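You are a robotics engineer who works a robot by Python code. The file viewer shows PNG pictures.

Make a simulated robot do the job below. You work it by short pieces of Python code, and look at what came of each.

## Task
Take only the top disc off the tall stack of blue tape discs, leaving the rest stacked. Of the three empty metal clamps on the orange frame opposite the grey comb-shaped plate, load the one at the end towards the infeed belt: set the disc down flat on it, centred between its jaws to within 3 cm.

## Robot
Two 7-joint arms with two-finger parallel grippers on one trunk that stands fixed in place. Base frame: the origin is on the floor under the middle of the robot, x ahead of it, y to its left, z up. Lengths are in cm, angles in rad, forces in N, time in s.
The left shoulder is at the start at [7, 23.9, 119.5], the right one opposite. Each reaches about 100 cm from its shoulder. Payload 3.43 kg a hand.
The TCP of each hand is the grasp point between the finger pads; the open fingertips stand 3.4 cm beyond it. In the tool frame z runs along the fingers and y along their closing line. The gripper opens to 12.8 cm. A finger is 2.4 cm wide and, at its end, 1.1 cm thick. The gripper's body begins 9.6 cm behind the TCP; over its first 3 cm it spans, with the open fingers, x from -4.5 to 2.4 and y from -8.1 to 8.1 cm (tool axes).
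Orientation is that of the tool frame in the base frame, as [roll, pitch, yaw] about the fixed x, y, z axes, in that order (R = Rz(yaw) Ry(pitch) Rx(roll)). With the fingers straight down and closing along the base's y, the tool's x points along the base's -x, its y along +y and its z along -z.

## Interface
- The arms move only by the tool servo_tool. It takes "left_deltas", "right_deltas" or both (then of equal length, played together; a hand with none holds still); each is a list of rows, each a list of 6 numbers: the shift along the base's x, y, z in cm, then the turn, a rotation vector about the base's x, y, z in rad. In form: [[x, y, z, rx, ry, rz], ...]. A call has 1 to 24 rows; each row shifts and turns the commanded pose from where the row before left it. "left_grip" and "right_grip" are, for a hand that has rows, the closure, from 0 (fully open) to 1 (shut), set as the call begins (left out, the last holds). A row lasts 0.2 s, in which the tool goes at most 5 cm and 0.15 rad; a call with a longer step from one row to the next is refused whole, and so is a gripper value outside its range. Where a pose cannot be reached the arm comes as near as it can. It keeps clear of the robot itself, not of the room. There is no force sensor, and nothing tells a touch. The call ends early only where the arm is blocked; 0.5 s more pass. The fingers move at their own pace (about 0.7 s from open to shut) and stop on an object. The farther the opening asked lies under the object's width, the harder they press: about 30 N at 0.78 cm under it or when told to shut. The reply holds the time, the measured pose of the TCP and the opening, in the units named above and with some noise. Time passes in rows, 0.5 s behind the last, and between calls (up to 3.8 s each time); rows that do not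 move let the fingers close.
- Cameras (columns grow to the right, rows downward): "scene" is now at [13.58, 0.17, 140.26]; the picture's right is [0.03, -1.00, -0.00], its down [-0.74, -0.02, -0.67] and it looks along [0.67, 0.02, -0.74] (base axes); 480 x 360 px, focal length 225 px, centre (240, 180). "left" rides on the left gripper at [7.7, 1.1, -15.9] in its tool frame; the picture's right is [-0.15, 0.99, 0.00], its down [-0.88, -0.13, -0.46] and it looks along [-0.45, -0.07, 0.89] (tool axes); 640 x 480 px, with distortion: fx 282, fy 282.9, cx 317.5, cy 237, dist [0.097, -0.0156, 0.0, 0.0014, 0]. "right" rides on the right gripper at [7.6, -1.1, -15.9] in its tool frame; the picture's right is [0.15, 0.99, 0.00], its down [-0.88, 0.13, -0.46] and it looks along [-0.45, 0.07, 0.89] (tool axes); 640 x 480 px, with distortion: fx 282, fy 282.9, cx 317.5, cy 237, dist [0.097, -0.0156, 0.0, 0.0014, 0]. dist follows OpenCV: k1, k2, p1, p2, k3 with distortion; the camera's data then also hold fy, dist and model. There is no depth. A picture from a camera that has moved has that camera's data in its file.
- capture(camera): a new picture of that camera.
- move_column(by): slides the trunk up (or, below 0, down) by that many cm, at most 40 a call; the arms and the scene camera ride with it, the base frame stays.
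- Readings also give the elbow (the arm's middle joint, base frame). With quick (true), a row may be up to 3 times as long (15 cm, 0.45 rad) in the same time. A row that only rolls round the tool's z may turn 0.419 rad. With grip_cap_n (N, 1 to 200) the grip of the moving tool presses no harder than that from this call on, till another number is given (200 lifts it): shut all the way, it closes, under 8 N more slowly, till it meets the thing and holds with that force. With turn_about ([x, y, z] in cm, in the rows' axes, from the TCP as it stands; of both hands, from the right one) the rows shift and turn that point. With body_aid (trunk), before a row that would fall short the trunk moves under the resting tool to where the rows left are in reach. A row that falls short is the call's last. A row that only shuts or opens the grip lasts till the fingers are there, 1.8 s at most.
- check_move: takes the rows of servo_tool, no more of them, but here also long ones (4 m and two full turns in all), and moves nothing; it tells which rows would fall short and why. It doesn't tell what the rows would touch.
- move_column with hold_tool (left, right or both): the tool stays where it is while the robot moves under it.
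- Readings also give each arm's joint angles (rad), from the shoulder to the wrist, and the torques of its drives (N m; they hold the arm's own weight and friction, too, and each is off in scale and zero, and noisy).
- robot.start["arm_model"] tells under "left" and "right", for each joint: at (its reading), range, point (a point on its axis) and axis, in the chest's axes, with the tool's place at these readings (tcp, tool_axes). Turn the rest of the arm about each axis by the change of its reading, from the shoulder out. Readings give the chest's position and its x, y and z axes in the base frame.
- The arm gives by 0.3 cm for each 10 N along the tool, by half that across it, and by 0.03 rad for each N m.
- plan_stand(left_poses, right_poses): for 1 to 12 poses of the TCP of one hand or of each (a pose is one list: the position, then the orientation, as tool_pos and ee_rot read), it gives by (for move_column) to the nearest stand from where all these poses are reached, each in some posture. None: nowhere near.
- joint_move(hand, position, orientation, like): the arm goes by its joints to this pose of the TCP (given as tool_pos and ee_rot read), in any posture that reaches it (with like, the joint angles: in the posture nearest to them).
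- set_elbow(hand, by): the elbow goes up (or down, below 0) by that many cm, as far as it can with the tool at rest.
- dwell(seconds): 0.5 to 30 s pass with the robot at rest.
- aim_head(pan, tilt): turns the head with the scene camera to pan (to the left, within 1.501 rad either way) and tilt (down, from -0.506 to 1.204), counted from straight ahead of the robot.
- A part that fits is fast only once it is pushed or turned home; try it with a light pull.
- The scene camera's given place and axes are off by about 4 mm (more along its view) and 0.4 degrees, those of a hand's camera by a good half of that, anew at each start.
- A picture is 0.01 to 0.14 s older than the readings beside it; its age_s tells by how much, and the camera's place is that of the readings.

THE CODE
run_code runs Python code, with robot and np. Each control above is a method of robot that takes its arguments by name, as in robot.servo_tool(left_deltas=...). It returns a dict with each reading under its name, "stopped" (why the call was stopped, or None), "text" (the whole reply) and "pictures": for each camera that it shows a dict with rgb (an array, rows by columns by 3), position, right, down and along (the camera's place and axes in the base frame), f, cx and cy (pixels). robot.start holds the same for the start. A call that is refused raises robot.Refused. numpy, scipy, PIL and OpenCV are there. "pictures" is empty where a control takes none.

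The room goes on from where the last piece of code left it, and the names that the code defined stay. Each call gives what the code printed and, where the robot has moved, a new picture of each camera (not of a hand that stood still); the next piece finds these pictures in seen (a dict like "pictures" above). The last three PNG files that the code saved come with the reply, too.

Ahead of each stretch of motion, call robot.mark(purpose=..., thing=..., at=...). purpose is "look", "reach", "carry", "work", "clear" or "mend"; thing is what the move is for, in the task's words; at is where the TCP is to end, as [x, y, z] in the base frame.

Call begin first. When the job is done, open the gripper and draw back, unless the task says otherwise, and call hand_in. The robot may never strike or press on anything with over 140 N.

Request:
begin()

```text
The code runs in /workdir/runs/start0.
time: 0.0
left_tool_pos: [49.15, 17.84, 126.94]
left_ee_rot: [-3.14, -0.003, -3.14]
left_opening: 12.84
left_joint angles: [1.974, 0.627, -1.227, 1.834, 2.08, -2.009, 1.382]
left_joint torques: [23.11, -3.5, 7.8, -3.7, 0.05, 0.13, 0.13]
left_elbow: [40.3, 46.72, 134.84]
right_tool_pos: [64.92, -29.8, 126.63]
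right_ee_rot: [3.141, -0.001, 3.141]
right_opening: 12.79
right_joint angles: [2.016, 0.646, -1.473, 1.283, -1.314, 2.012, -2.428]
right_joint torques: [17.88, -3.84, 9.94, -2.69, -0.35, 0.08, -0.2]
right_elbow: [39.22, -47.06, 134.88]
trunk travel left (down, up): [-67.5, 26.5]
chest position: [0.52, -0.03, 119.34]
chest axes: [[1.0, 0.0002, -0.0043], [-0.0002, 1.0, 0.0002], [0.0043, -0.0002, 1.0]]
head pan, tilt: [0.026, 0.833]
at 0 s; pictures: scene, right, left
```

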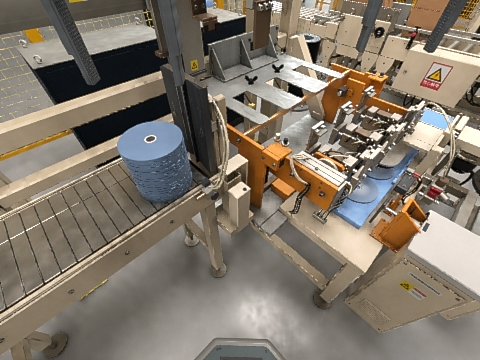

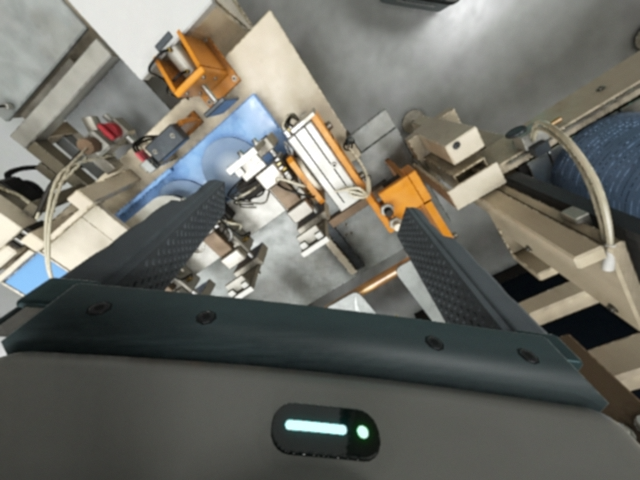

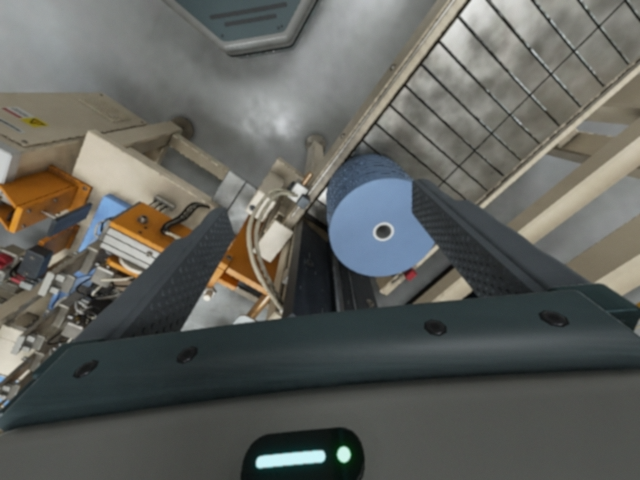

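```python
from PIL import Image
import cv2, json
S=robot.start
print(S.keys())
print(S['text'])
for k,p in S['pictures'].items():
    print(k,{a:(np.round(b,4).tolist() if a!='rgb' and not isinstance(b,str) else None) for a,b in p.items()})
    Image.fromarray(p['rgb']).save(f'start_{k}.png')
print(S['arm_model'])
def up(p,box,s,name):
    im=Image.fromarray(p['rgb']).crop(box)
    im=im.resize((int(im.width*s),int(im.height*s)),Image.BICUBIC); im.save(name)
up(S['pictures']['scene'],(0,0,480,360),3,'a.png')
up(S['pictures']['scene'],(260,50,460,250),6,'b.png')
```

```text
dict_keys(['stopped', 'text', 'time', 'left_tool_pos', 'left_ee_rot', 'left_opening', 'left_joint angles', 'left_joint torques', 'left_elbow', 'right_tool_pos', 'right_ee_rot', 'right_opening', 'right_joint angles', 'right_joint torques', 'right_elbow', 'trunk travel left (down, up)', 'chest position', 'chest axes', 'head pan, tilt', 'pictures', 'arm_model'])
time: 0.0
left_tool_pos: [49.15, 17.84, 126.94]
left_ee_rot: [-3.14, -0.003, -3.14]
left_opening: 12.84
left_joint angles: [1.974, 0.627, -1.227, 1.834, 2.08, -2.009, 1.382]
left_joint torques: [23.11, -3.5, 7.8, -3.7, 0.05, 0.13, 0.13]
left_elbow: [40.3, 46.72, 134.84]
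right_tool_pos: [64.92, -29.8, 126.63]
right_ee_rot: [3.141, -0.001, 3.141]
right_opening: 12.79
right_joint angles: [2.016, 0.646, -1.473, 1.283, -1.314, 2.012, -2.428]
right_joint torques: [17.88, -3.84, 9.94, -2.69, -0.35, 0.08, -0.2]
right_elbow: [39.22, -47.06, 134.88]
trunk travel left (down, up): [-67.5, 26.5]
chest position: [0.52, -0.03, 119.34]
chest axes: [[1.0, 0.0002, -0.0043], [-0.0002, 1.0, 0.0002], [0.0043, -0.0002, 1.0]]
head pan, tilt: [0.026, 0.833]
scene {'position': [13.58, 0.17, 140.26], 'right': [0.0266, -0.9996, -0.0004], 'down': [-0.7428, -0.0195, -0.6692], 'along': [0.669, 0.0181, -0.7431], 'f': 225.3, 'cx': 240.0, 'cy': 180.0, 'age_s': 0.043, 'rgb': None}
right {'position': [57.45, -31.02, 142.45], 'right': [-0.1471, 0.9891, 0.0004], 'down': [0.881, 0.1309, 0.4547], 'along': [0.4497, 0.0673, -0.8907], 'f': 282.0, 'cx': 317.5, 'cy': 237.0, 'fy': 282.9, 'dist': [0.097, -0.0156, 0.0, 0.0014, 0.0], 'model': None, 'age_s': 0.038, 'rgb': None}
left {'position': [41.52, 18.86, 142.75], 'right': [0.1439, 0.9895, -0.0005], 'down': [0.8816, -0.128, 0.4543], 'along': [0.4495, -0.0658, -0.8908], 'f': 282.0, 'cx': 317.5, 'cy': 237.0, 'fy': 282.9, 'dist': [0.097, -0.0156, 0.0, 0.0014, 0.0], 'model': None, 'age_s': 0.043, 'rgb': None}
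{'left': {'at': [1.97379, 0.62657, -1.22766, 1.83486, 2.07991, -2.00887, 1.38265], 'range': [[-1.15192, 2.96706], [-0.40143, 2.56563], [-2.56563, 2.56563], [0.03491, 2.51327], [-2.86234, 2.86234], [-2.00713, 2.00713], [-3.00197, 3.00197]], 'point': [[6.49, 16.36, 0.06], [6.49, 23.97, 0.06], [16.05, 31.51, 4.18], [39.57, 46.61, 15.52], [44.03, 38.23, 21.57], [47.84, 17.87, 31.31], [47.89, 17.87, 25.81]], 'axis': [[0.0, -1.0, 0.0002], [-0.3961, 0.0002, 0.9182], [-0.7437, -0.5865, -0.3207], [0.5542, -0.2727, -0.7865], [-0.1667, 0.8893, -0.4258], [-0.9822, -0.1876, -0.0073], [-0.0075, 0.0004, 1.0]], 'slides': [False, False, False, False, False, False, False], 'tcp': [48.02, 17.86, 7.71], 'tool_axes': [[-1.0, -0.0006, -0.0075], [-0.0006, 1.0, -0.0004], [0.0075, -0.0004, -1.0]]}, 'right': {'at': [2.01568, 0.64525, -1.47288, 1.28317, -1.31423, 2.01149, -2.42828], 'range': [[-1.15192, 2.96706], [-0.40143, 2.56563], [-2.56563, 2.56563], [0.03491, 2.51327], [-2.86234, 2.86234], [-2.00713, 2.00713], [-3.00197, 3.00197]], 'point': [[6.49, -16.3, 0.07], [6.49, -23.91, 0.07], [15.74, -31.64, 4.53], [38.94, -47.08, 16.07], [48.06, -43.32, 21.49], [63.64, -29.77, 31.37], [63.68, -29.77, 25.88]], 'axis': [[0.0, -1.0, 0.0002], [0.4342, -0.0002, -0.9008], [0.7197, -0.6013, 0.3471], [-0.4851, -0.0778, 0.871], [0.6804, 0.592, 0.4319], [-0.6544, 0.7561, -0.0055], [0.008, -0.0003, -1.0]], 'slides': [False, False, False, False, False, False, False], 'tcp': [63.83, -29.78, 7.78], 'tool_axes': [[-1.0, -0.0002, -0.008], [-0.0002, 1.0, -0.0003], [0.008, -0.0003, -1.0]]}}
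at 0 s; pictures: start_left.png, a.png, b.png
```

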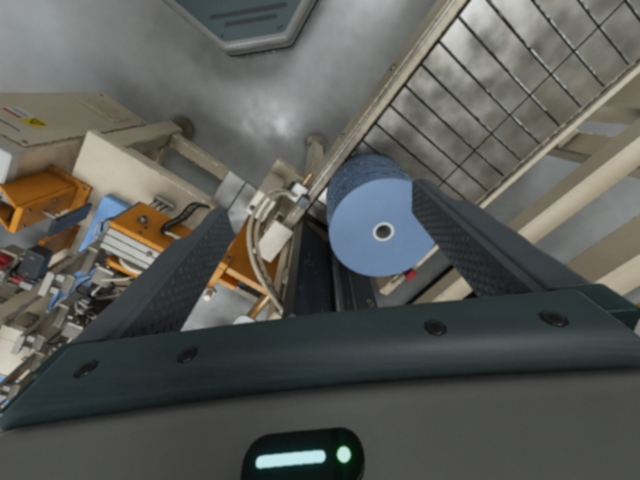

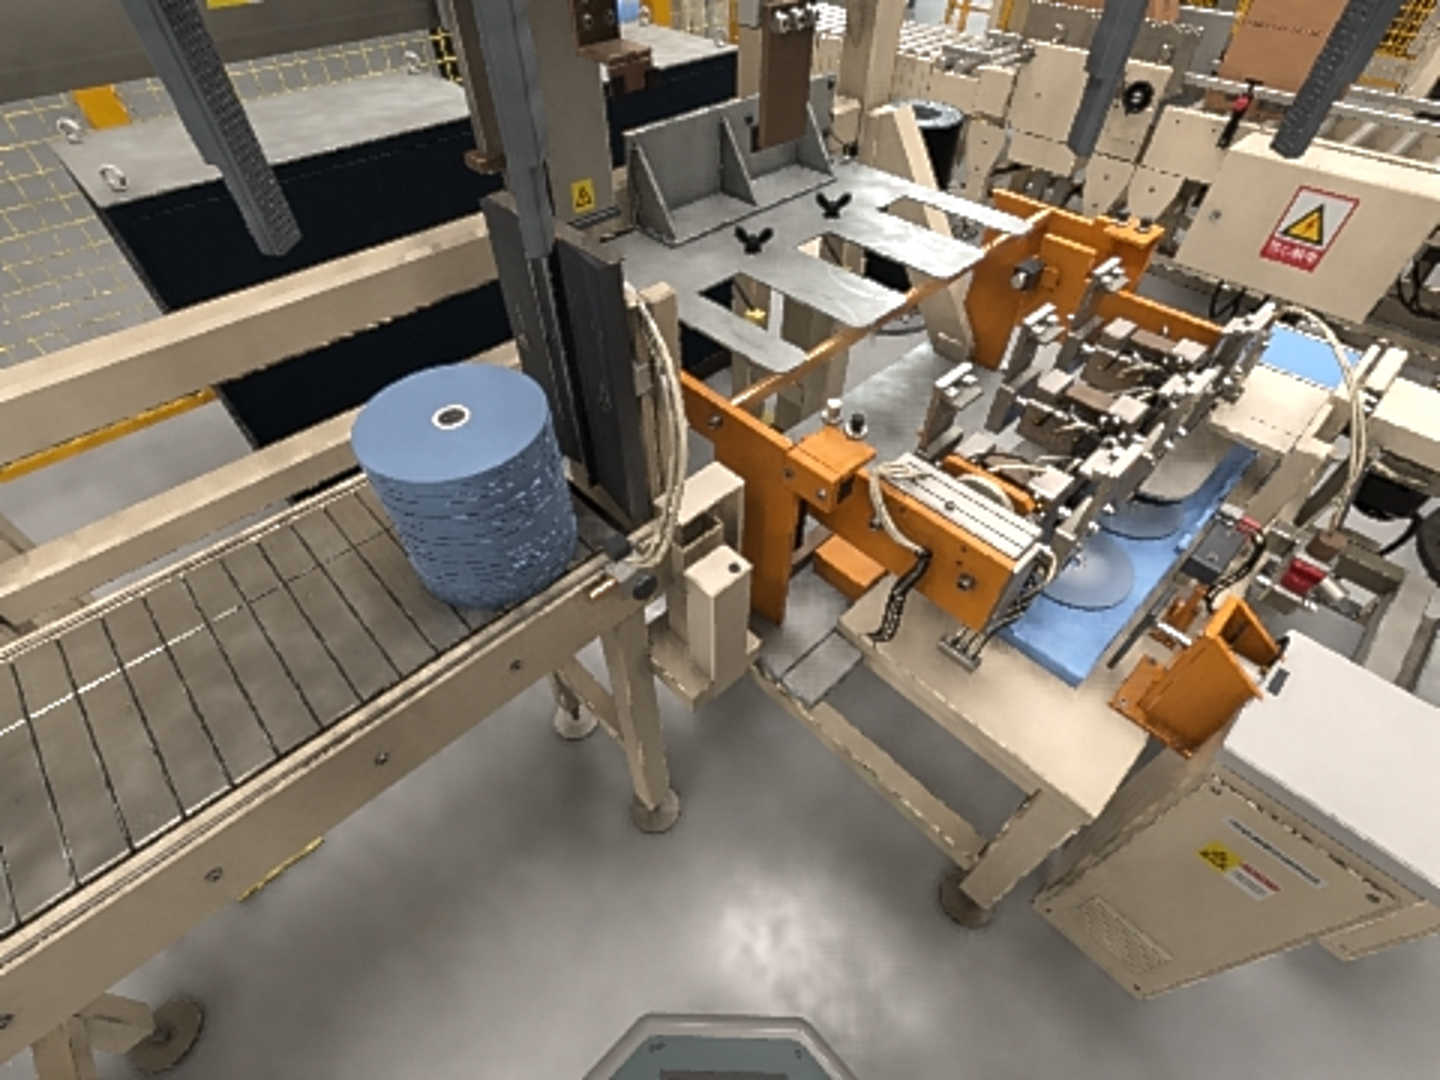

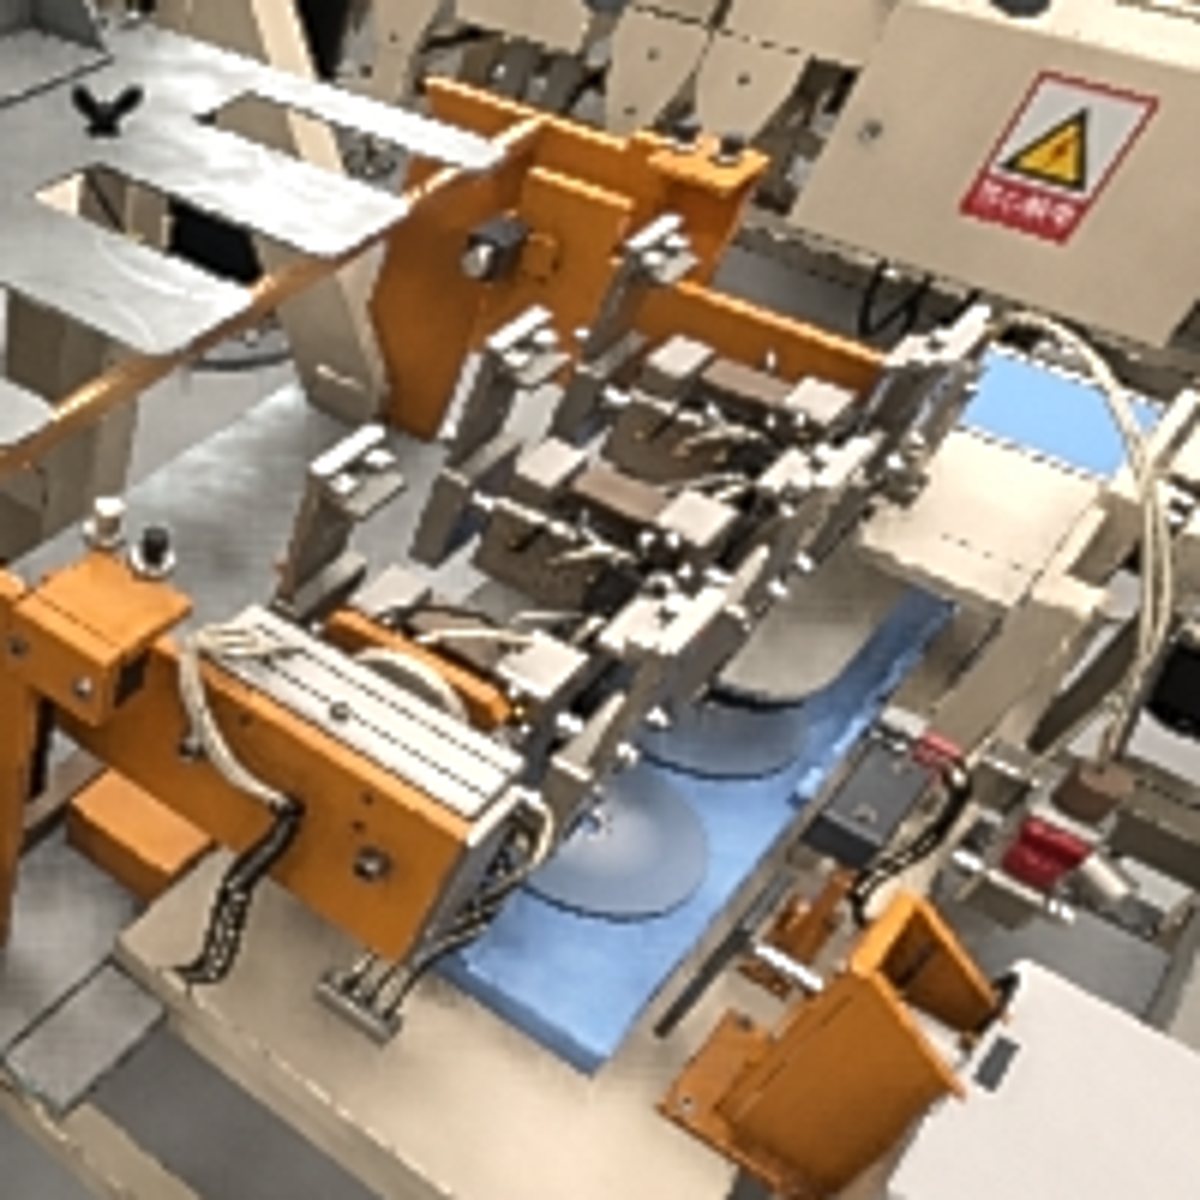

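```python
from scipy.spatial.transform import Rotation as Rot
from scipy.optimize import least_squares
from PIL import ImageDraw
def KD(p):
    K=np.array([[p['f'],0,p['cx']],[0,p.get('fy',p['f']),p['cy']],[0,0,1.]])
    D=np.array(p.get('dist',[0,0,0,0,0]),float)
    return K,D
def Rm(p): return np.array([p['right'],p['down'],p['along']],float)
def ray(p,u,v):
    K,D=KD(p)
    x=cv2.undistortPointsIter(np.array([[[u,v]]],float),K,D,None,None,(cv2.TERM_CRITERIA_COUNT|cv2.TERM_CRITERIA_EPS,100,1e-9))[0,0]
    d=Rm(p).T@np.array([x[0],x[1],1.]); return np.array(p['position'],float),d/np.linalg.norm(d)
def proj(p,X):
    K,D=KD(p); X=np.atleast_2d(np.array(X,float))
    c=(X-np.array(p['position']))@Rm(p).T
    uv,_=cv2.projectPoints(c,np.zeros(3),np.zeros(3),K,D)
    return uv[:,0,:]
def onz(p,u,v,z):
    o,d=ray(p,u,v); return o+d*(z-o[2])/d[2]
def tri(*obs):
    A=np.zeros((3,3));b=np.zeros(3);rs=[]
    for p,u,v in obs:
        o,d=ray(p,u,v); M=np.eye(3)-np.outer(d,d);A+=M;b+=M@o;rs.append((o,M))
    X=np.linalg.solve(A,b)
    return X,[round(float(np.linalg.norm(M@(X-o))),2) for o,M in rs]
def avg(cam,n=8):
    ps=[robot.capture(camera=cam)['pictures'][cam] for i in range(n)]
    p=dict(ps[-1]); p['rgb']=np.mean([q['rgb'].astype(float) for q in ps],0).round().astype(np.uint8)
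    for k in ['position','right','down','along']: p[k]=np.mean([q[k] for q in ps],0)
    return p
def zoom(p,box,s,name,grid=20,pts=None,gam=1.0):
    a=p['rgb']
    if gam!=1: a=(255*(a/255.)**gam).astype(np.uint8)
    im=Image.fromarray(a).crop(box)
    im=im.resize((int(im.width*s),int(im.height*s)),Image.BICUBIC)
    d=ImageDraw.Draw(im)
    if grid:
        for u in range((box[0]//grid+1)*grid,box[2],grid):
            x=(u-box[0]+.5)*s; d.line([(x,0),(x,8)],fill=(255,255,0)); d.text((x+2,8),str(u),fill=(255,255,0))
        for v in range((box[1]//grid+1)*grid,box[3],grid):
            y=(v-box[1]+.5)*s; d.line([(0,y),(8,y)],fill=(255,255,0)); d.text((10,y-4),str(v),fill=(255,255,0))
    if pts is not None:
        for u,v in pts:
            x=(u-box[0]+.5)*s;y=(v-box[1]+.5)*s; d.ellipse([x-2,y-2,x+2,y+2],fill=(255,0,0))
    im.save(name)
s0=avg('scene');l0=avg('left');r0=avg('right')
zoom(s0,(100,100,220,220),9,'a.png',10)
zoom(l0,(300,130,460,300),7,'b.png',10)
zoom(r0,(170,90,390,310),5.5,'c.png',10)
```

```text
at 0 s; pictures: a.png, b.png, c.png
```

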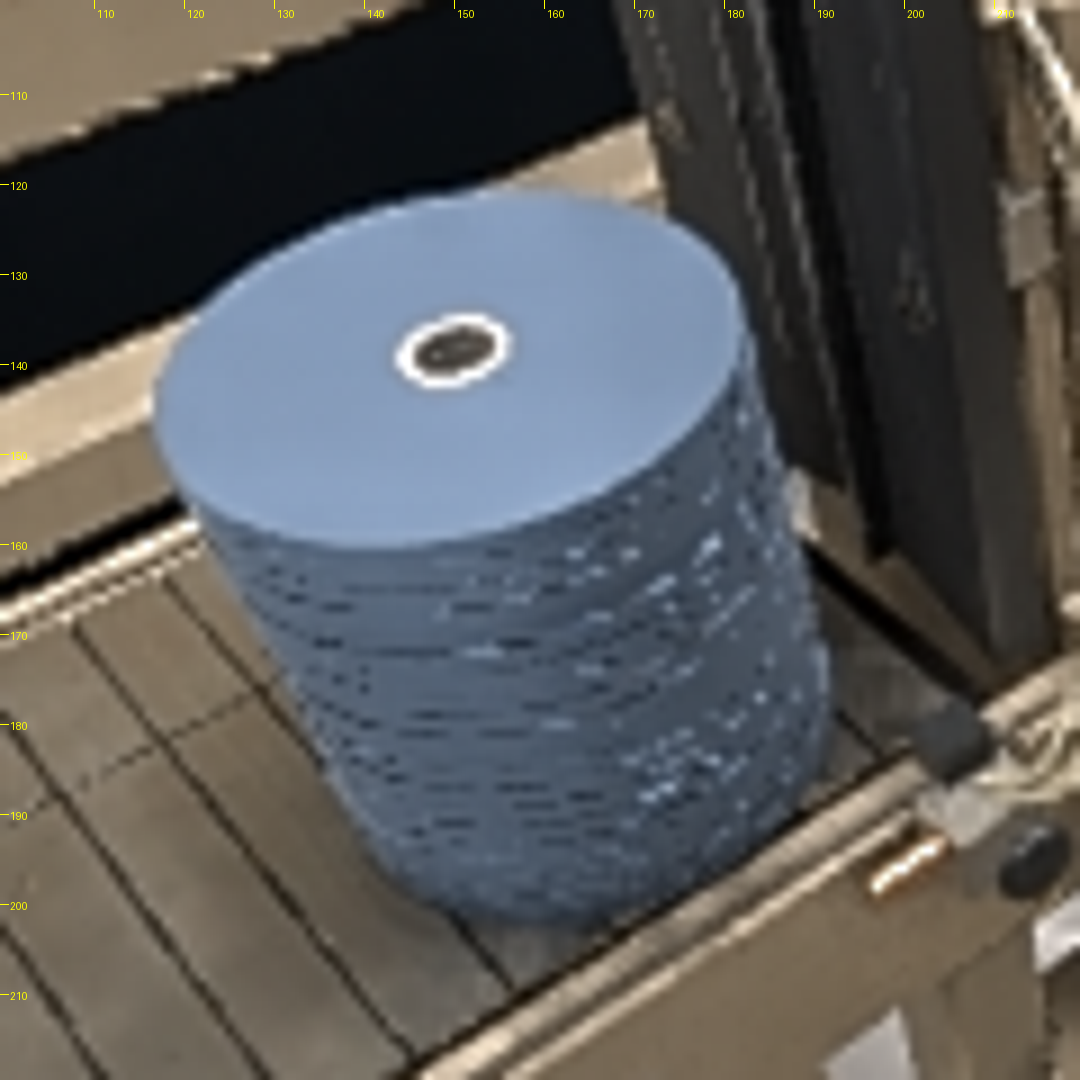

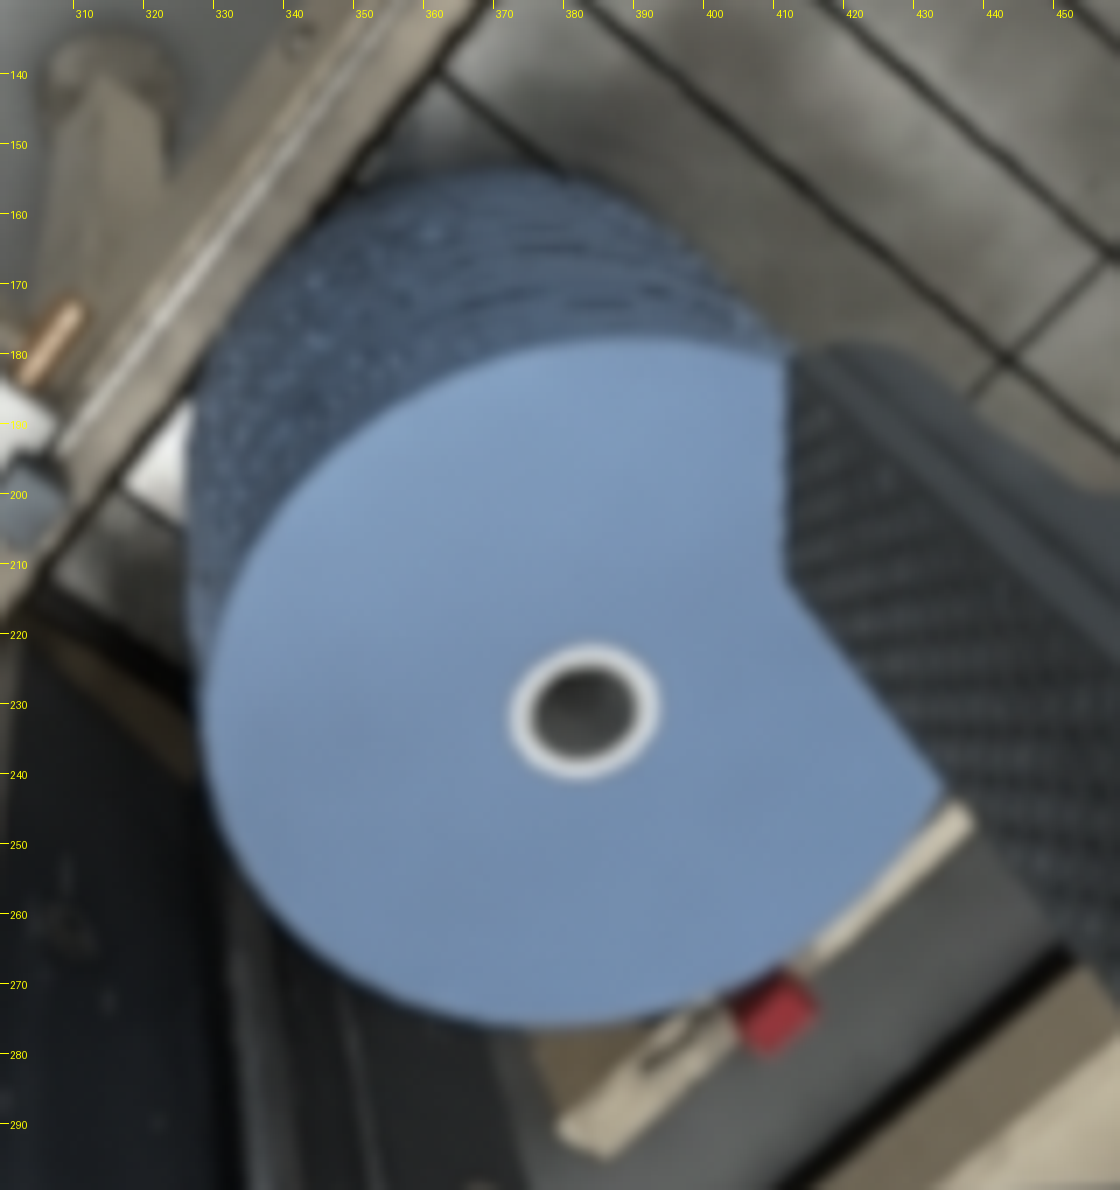

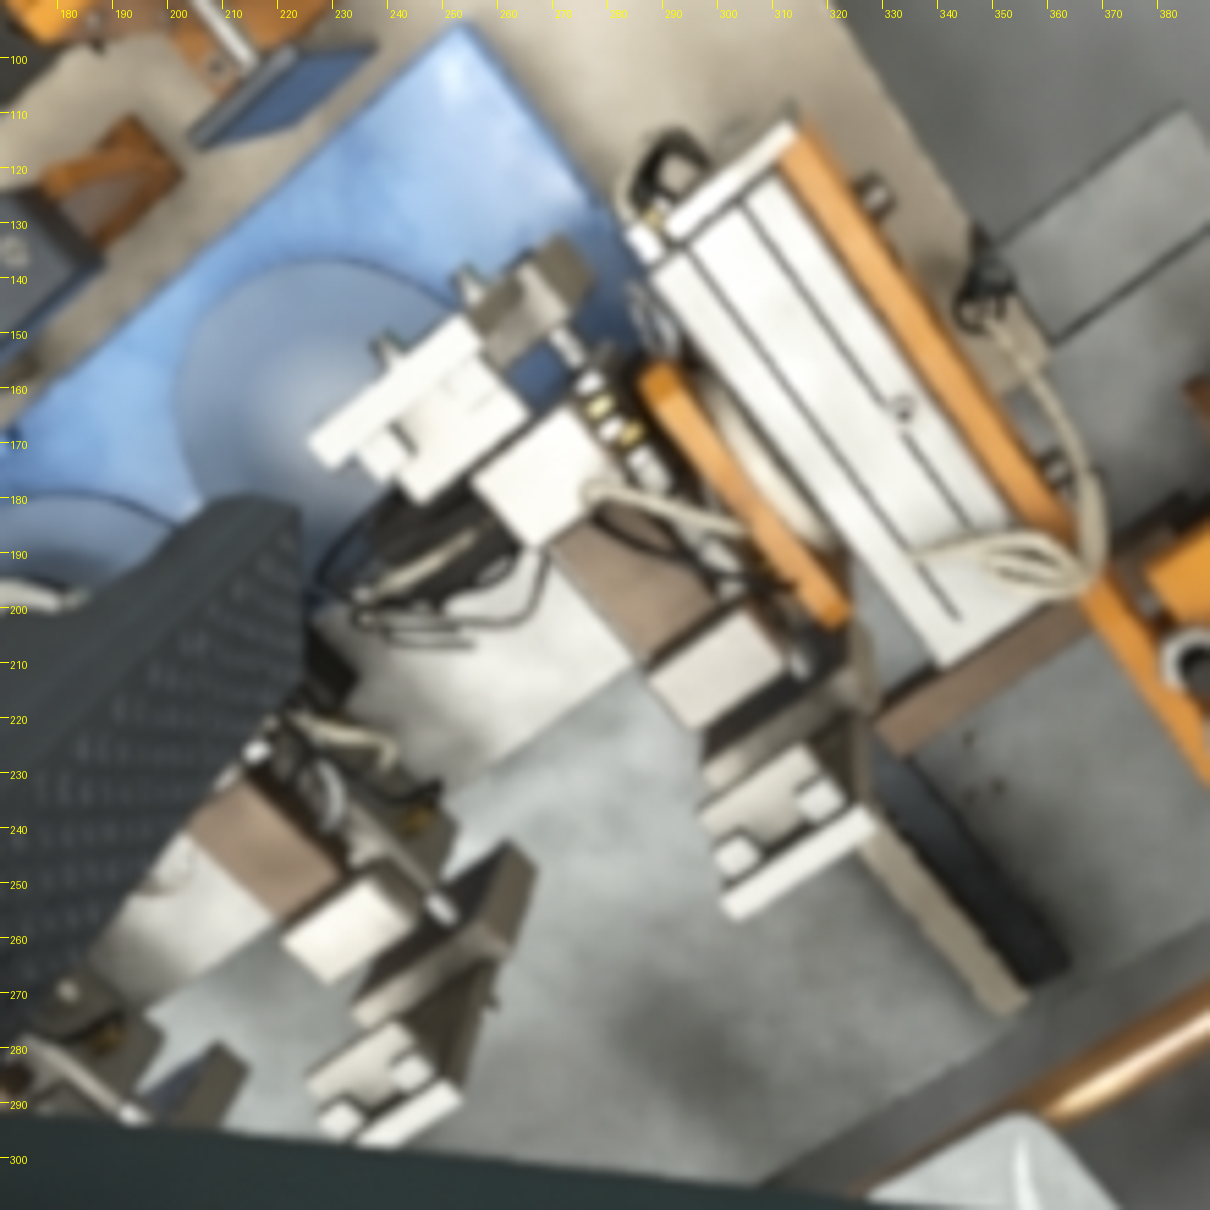

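```python
C,res=tri((s0,149.9,138.3),(l0,383.1,231.1));print(C,res)
def px(box,s,x,y): return box[0]+x/s-.5, box[1]+y/s-.5
for x,y in [(153,410),(380,546),(745,310),(520,187),(600,482),(280,255)]:
    P=onz(s0,*px((100,100),9,x,y),C[2]);print(P.round(2),np.linalg.norm(P-C))
for x,y in [(200,720),(640,338),(545,1028),(800,955),(300,470),(940,795)]:
    P=onz(l0,*px((300,130),7,x,y),C[2]);print(P.round(2),np.linalg.norm(P-C))
print('core')
for x,y in [(510,716),(660,708),(585,645),(580,780),(531,716),(640,708),(588,664),(580,761)]:
    P=onz(l0,*px((300,130),7,x,y),C[2]);print(P.round(2),np.linalg.norm(P-C))
zoom(s0,(285,105,395,215),10,'a.png',10)
zoom(l0,(0,170,260,430),4.5,'b.png',10)
zoom(r0,(400,60,640,300),4.5,'c.png',10)
```

```text
[ 62.56850814  26.24478151 102.08841427] [0.12, 0.12]
[ 59.55  34.16 102.09] 8.470990847619747
[ 53.92  25.61 102.09] 8.676650397720596
[ 64.84  17.69 102.09] 8.853700654978145
[ 71.36  26.51 102.09] 8.79869825266221
[ 56.71  20.21 102.09] 8.409270631725557
[ 67.34  33.15 102.09] 8.391368854972722
[ 61.46  17.66 102.09] 8.661367696889243
[ 54.07  27.75 102.09] 8.629761845687904
[ 71.06  25.   102.09] 8.58430272235497
[ 69.76  31.12 102.09] 8.689062679108101
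[ 55.85  20.53 102.09] 8.817094438303283
[ 65.81  34.2  102.09] 8.59227659483145
core
[ 62.37  24.66 102.09] 1.6006045615625777
[ 62.66  28.   102.09] 1.759455083959236
[ 60.85  26.4  102.09] 1.725623789899028
[ 64.25  26.15 102.09] 1.6864802322038106
[ 62.44  25.13 102.09] 1.1260218633001604
[ 62.59  27.56 102.09] 1.3147860192725818
[ 61.33  26.45 102.09] 1.2582906815914068
[ 63.76  26.17 102.09] 1.190617628325135
at 0 s; pictures: a.png, b.png, c.png
```

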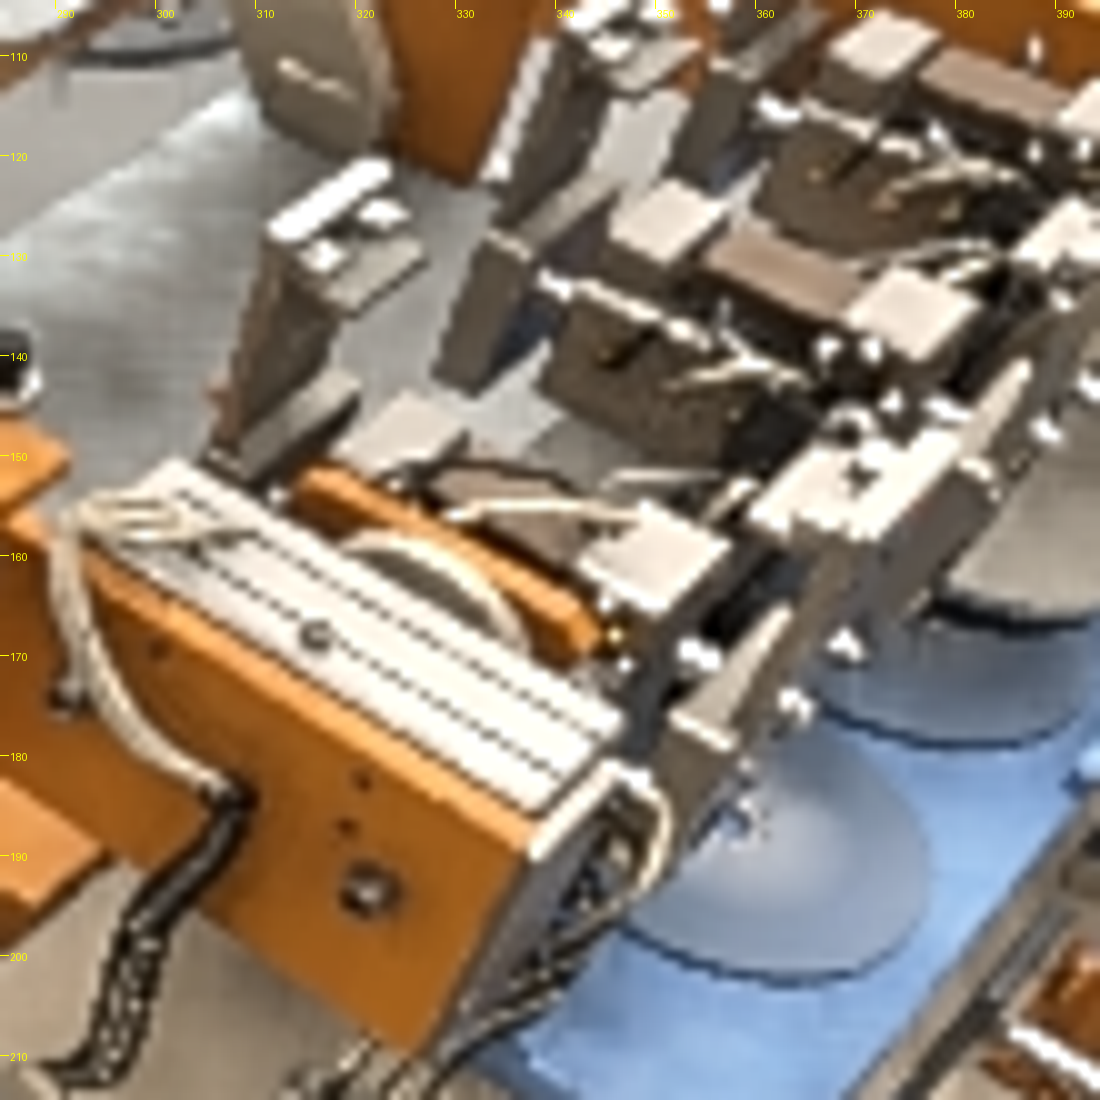

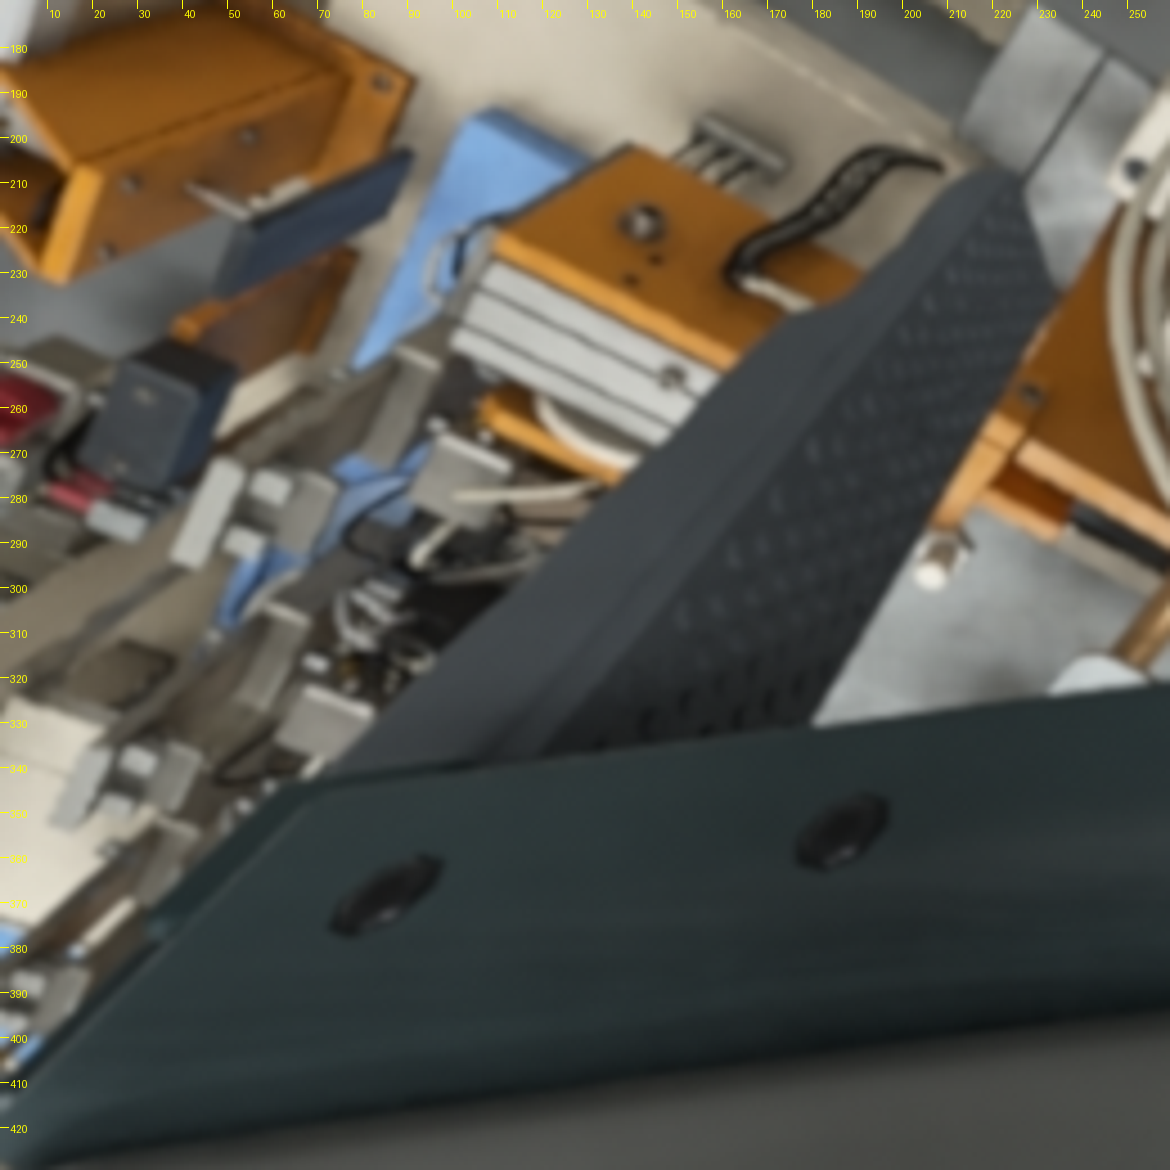

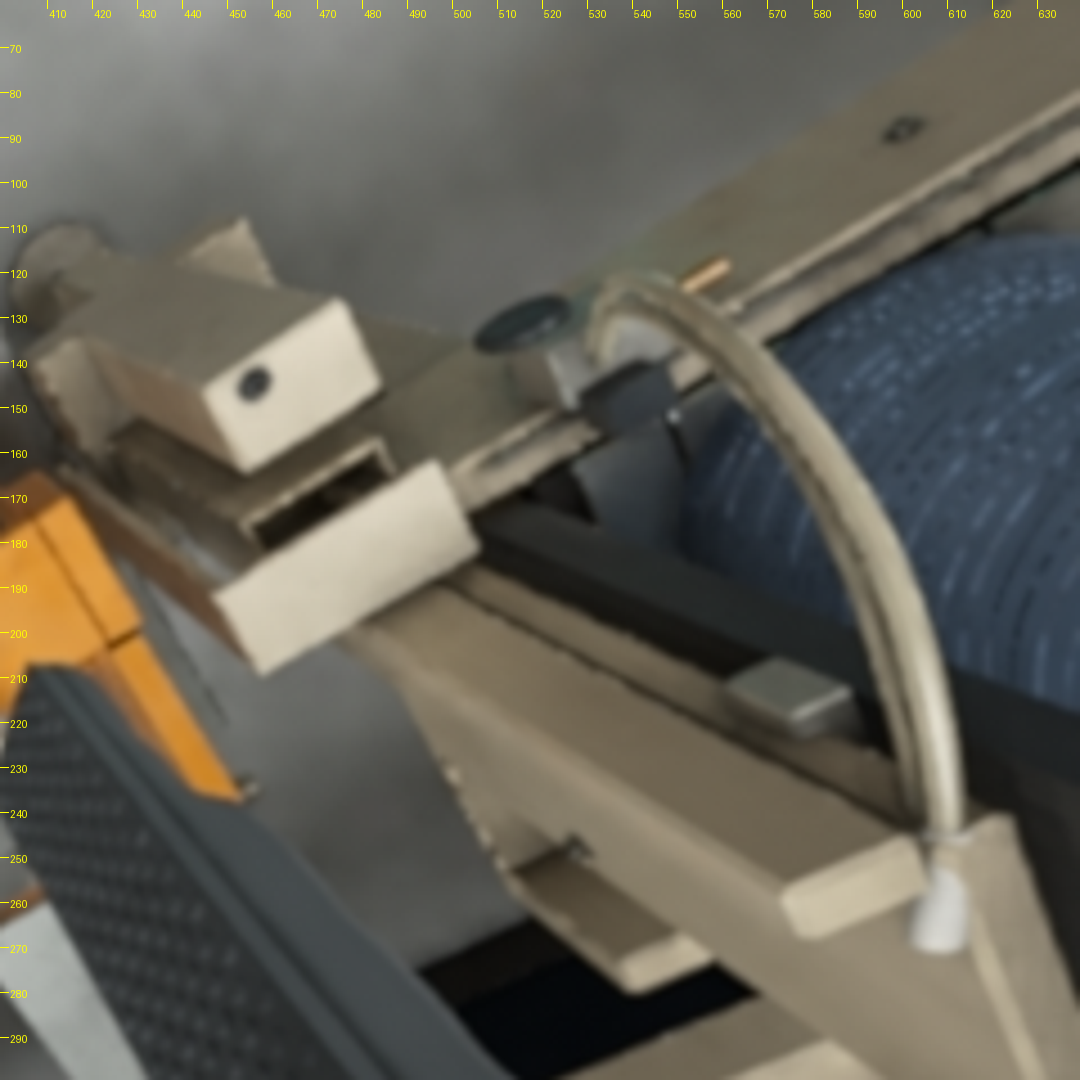

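```python
def R_(x,y): return (r0,*px((170,90),5.5,x,y))
def S_(x,y): return (s0,*px((285,105),10,x,y))
def L_(x,y): return (l0,*px((0,170),4.5,x,y))
pairs={'nearpad a':(R_(473,480),S_(730,545)),'nearpad b':(R_(567,405),S_(660,610)),'nearpad c':(R_(533,550),S_(655,505)),'nearpad d':(R_(625,480),S_(578,565)),
'farpad a':(R_(648,680),S_(467,430)),'farpad b':(R_(740,610),S_(395,475)),'farpad c':(R_(695,728),S_(410,395)),'farpad d':(R_(785,662),S_(335,445)),
'farjaw top a':(R_(737,920),S_(370,160)),'farjaw top b':(R_(878,825),S_(268,225)),
'farjaw lip a':(R_(698,808),S_(425,255)),'farjaw lip b':(R_(803,745),S_(345,305)),
'nearjaw top a':(R_(308,440),S_(962,450)),'nearjaw top b':(R_(460,315),S_(875,540)),
'nearjaw lip b':(R_(528,413),S_(750,515)),'nearjaw lip a':(R_(420,503),S_(830,440)),
'screw':(R_(903,410),S_(317,635),L_(673,378)),
'alu corner':(R_(648,270),S_(622,718),L_(452,345)),
'alu corner far':(R_(945,668),S_(175,460)),
'orange end':(R_(660,370),S_(595,635)),'orange end2':(R_(838,615),S_(305,475)),
'cable end':(R_(585,488),S_(645,515),L_(455,497)),
'cable loop':(R_(1090,580),S_(70,515)),
}
for k,o in pairs.items():
    X,r=tri(*o);print(k,X.round(1),r)
```

```text
nearpad a [ 75.  -41.1  84.5] [0.3, 0.3]
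nearpad b [ 71.8 -37.8  84.2] [0.36, 0.36]
nearpad c [ 77.2 -38.9  84.5] [0.1, 0.1]
nearpad d [ 74.2 -35.6  84.1] [0.28, 0.28]
farpad a [ 82.6 -33.9  83.3] [0.37, 0.37]
farpad b [ 79.  -30.3  83.9] [0.6, 0.6]
farpad c [ 84.2 -31.8  83.8] [0.27, 0.27]
farpad d [ 80.9 -28.4  83.8] [0.47, 0.47]
farjaw top a [ 88.4 -29.1  91.5] [0.35, 0.35]
farjaw top b [ 83.6 -24.4  91.8] [0.47, 0.47]
farjaw lip a [ 84.9 -31.   89.7] [0.48, 0.48]
farjaw lip b [ 81.8 -27.4  89.6] [0.51, 0.51]
nearjaw top a [ 72.4 -45.3  91.3] [0.22, 0.22]
nearjaw top b [ 67.7 -40.6  91.5] [0.18, 0.18]
nearjaw lip b [ 70.9 -38.5  89.6] [0.27, 0.27]
nearjaw lip a [ 74.3 -42.   90.1] [0.14, 0.14]
screw [ 70.1 -25.4  83.9] [0.4, 0.51, 0.3]
alu corner [ 66.7 -35.3  83.7] [0.43, 0.5, 0.23]
alu corner far [ 80.1 -22.   83.6] [0.31, 0.31]
orange end [ 69.8 -34.6  84.9] [0.24, 0.24]
orange end2 [ 78.4 -26.6  84.4] [0.48, 0.48]
cable end [ 73.9 -36.8  86.5] [0.2, 0.32, 0.29]
cable loop [ 75.3 -17.3  84.9] [0.41, 0.41]
at 0 s; pictures: none, as the robot has not moved
```

```python
r0=avg('right',20);l0=avg('left',20);s0=avg('scene',20)
def sharp(p,a=1.2,sg=1.5):
    q=dict(p);f=p['rgb'].astype(np.float32)
    q['rgb']=np.clip(f+a*(f-cv2.GaussianBlur(f,(0,0),sg)),0,255).astype(np.uint8);return q
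zoom(r0,(215,125,345,265),9,'a.png',10,gam=2.0)
zoom(sharp(l0),(0,235,130,365),9,'b.png',10)
zoom(s0,(300,75,430,185),9,'c.png',10,gam=1.5)
```

```text
at 0 s; pictures: a.png, b.png, c.png
```

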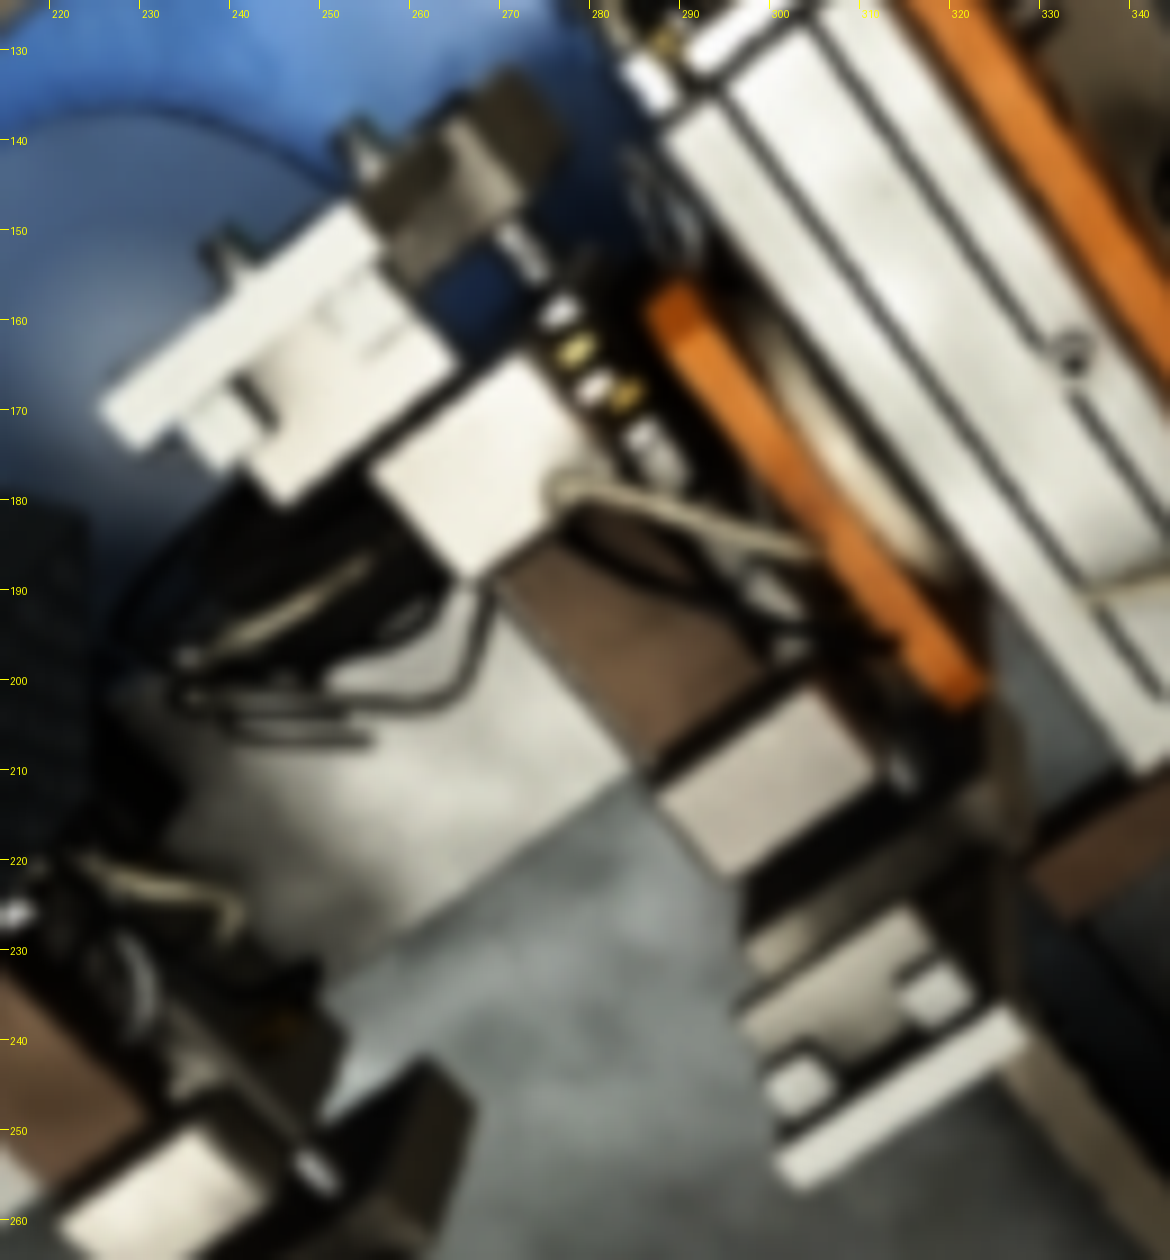

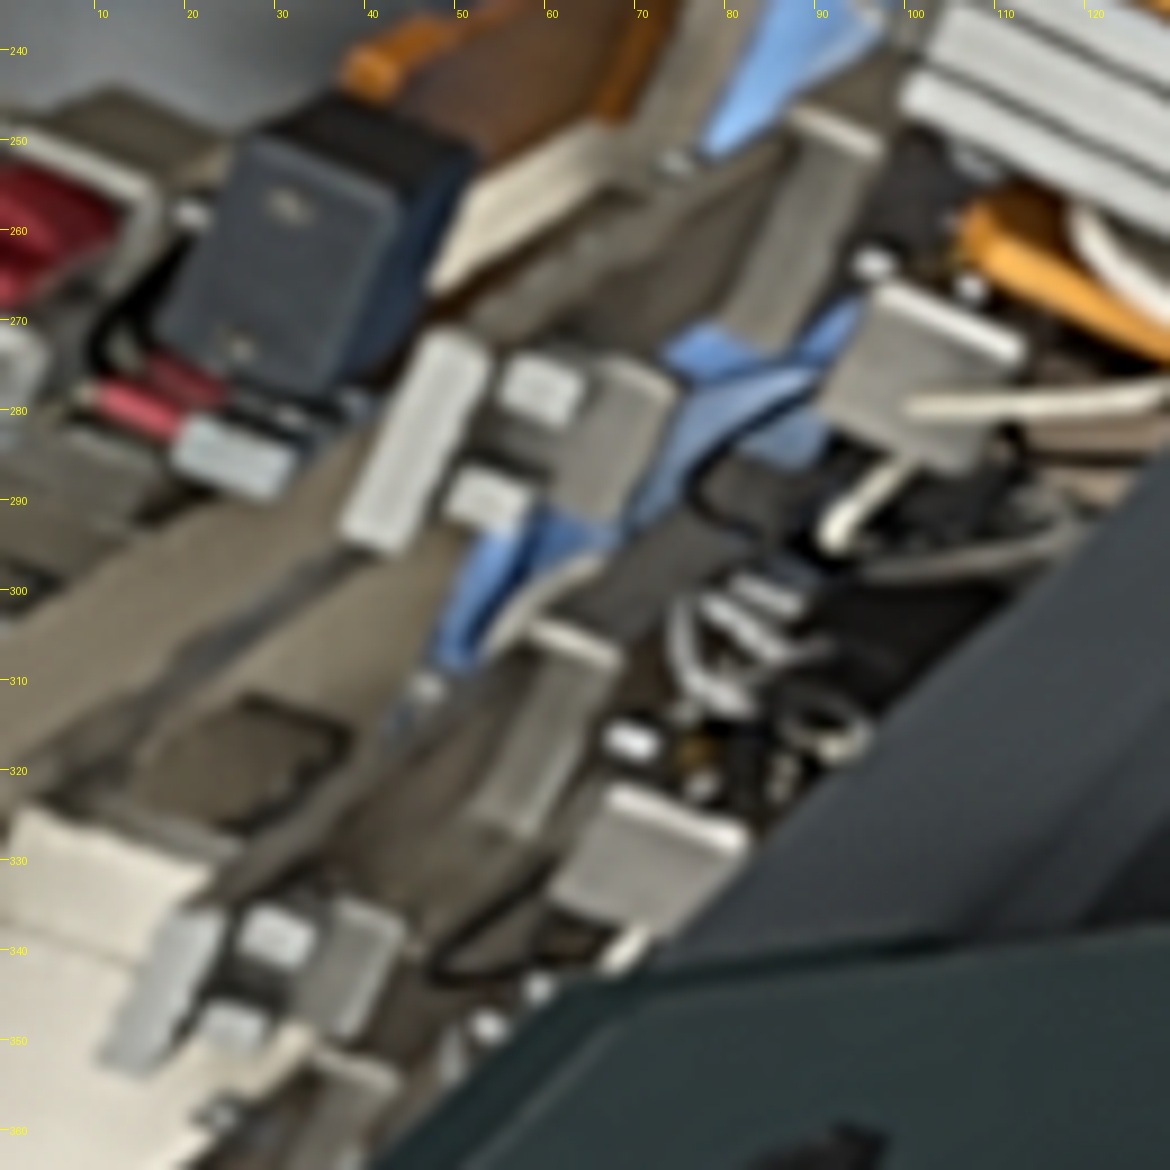

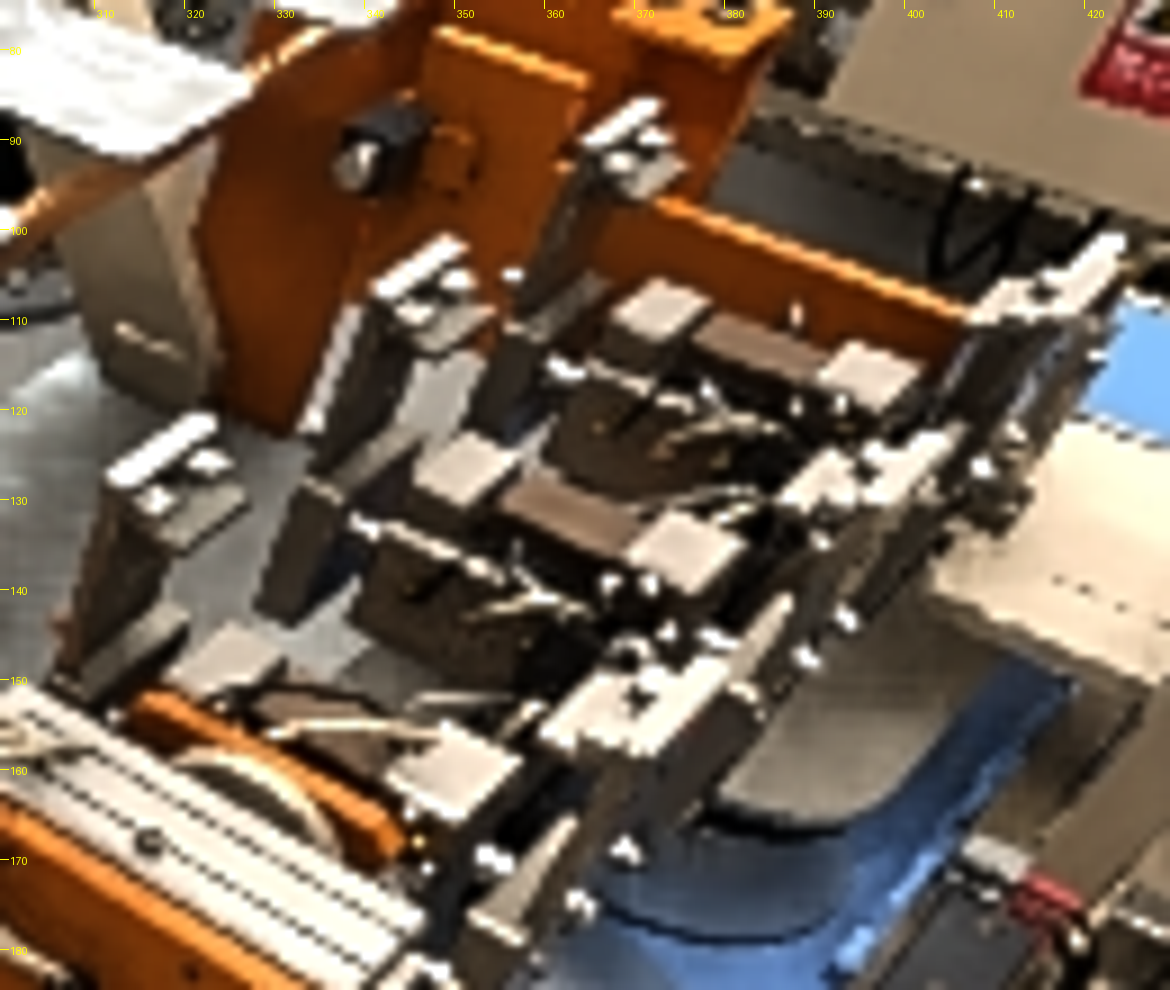

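```python
zoom(s0,(130,0,290,200),6,'a.png',10,gam=0.7)
zoom(l0,(230,150,420,330),6,'b.png',10,gam=0.6)
zoom(r0,(440,60,640,440),3,'c.png',20,gam=0.7)
```

```text
at 0 s; pictures: a.png, b.png, c.png
```

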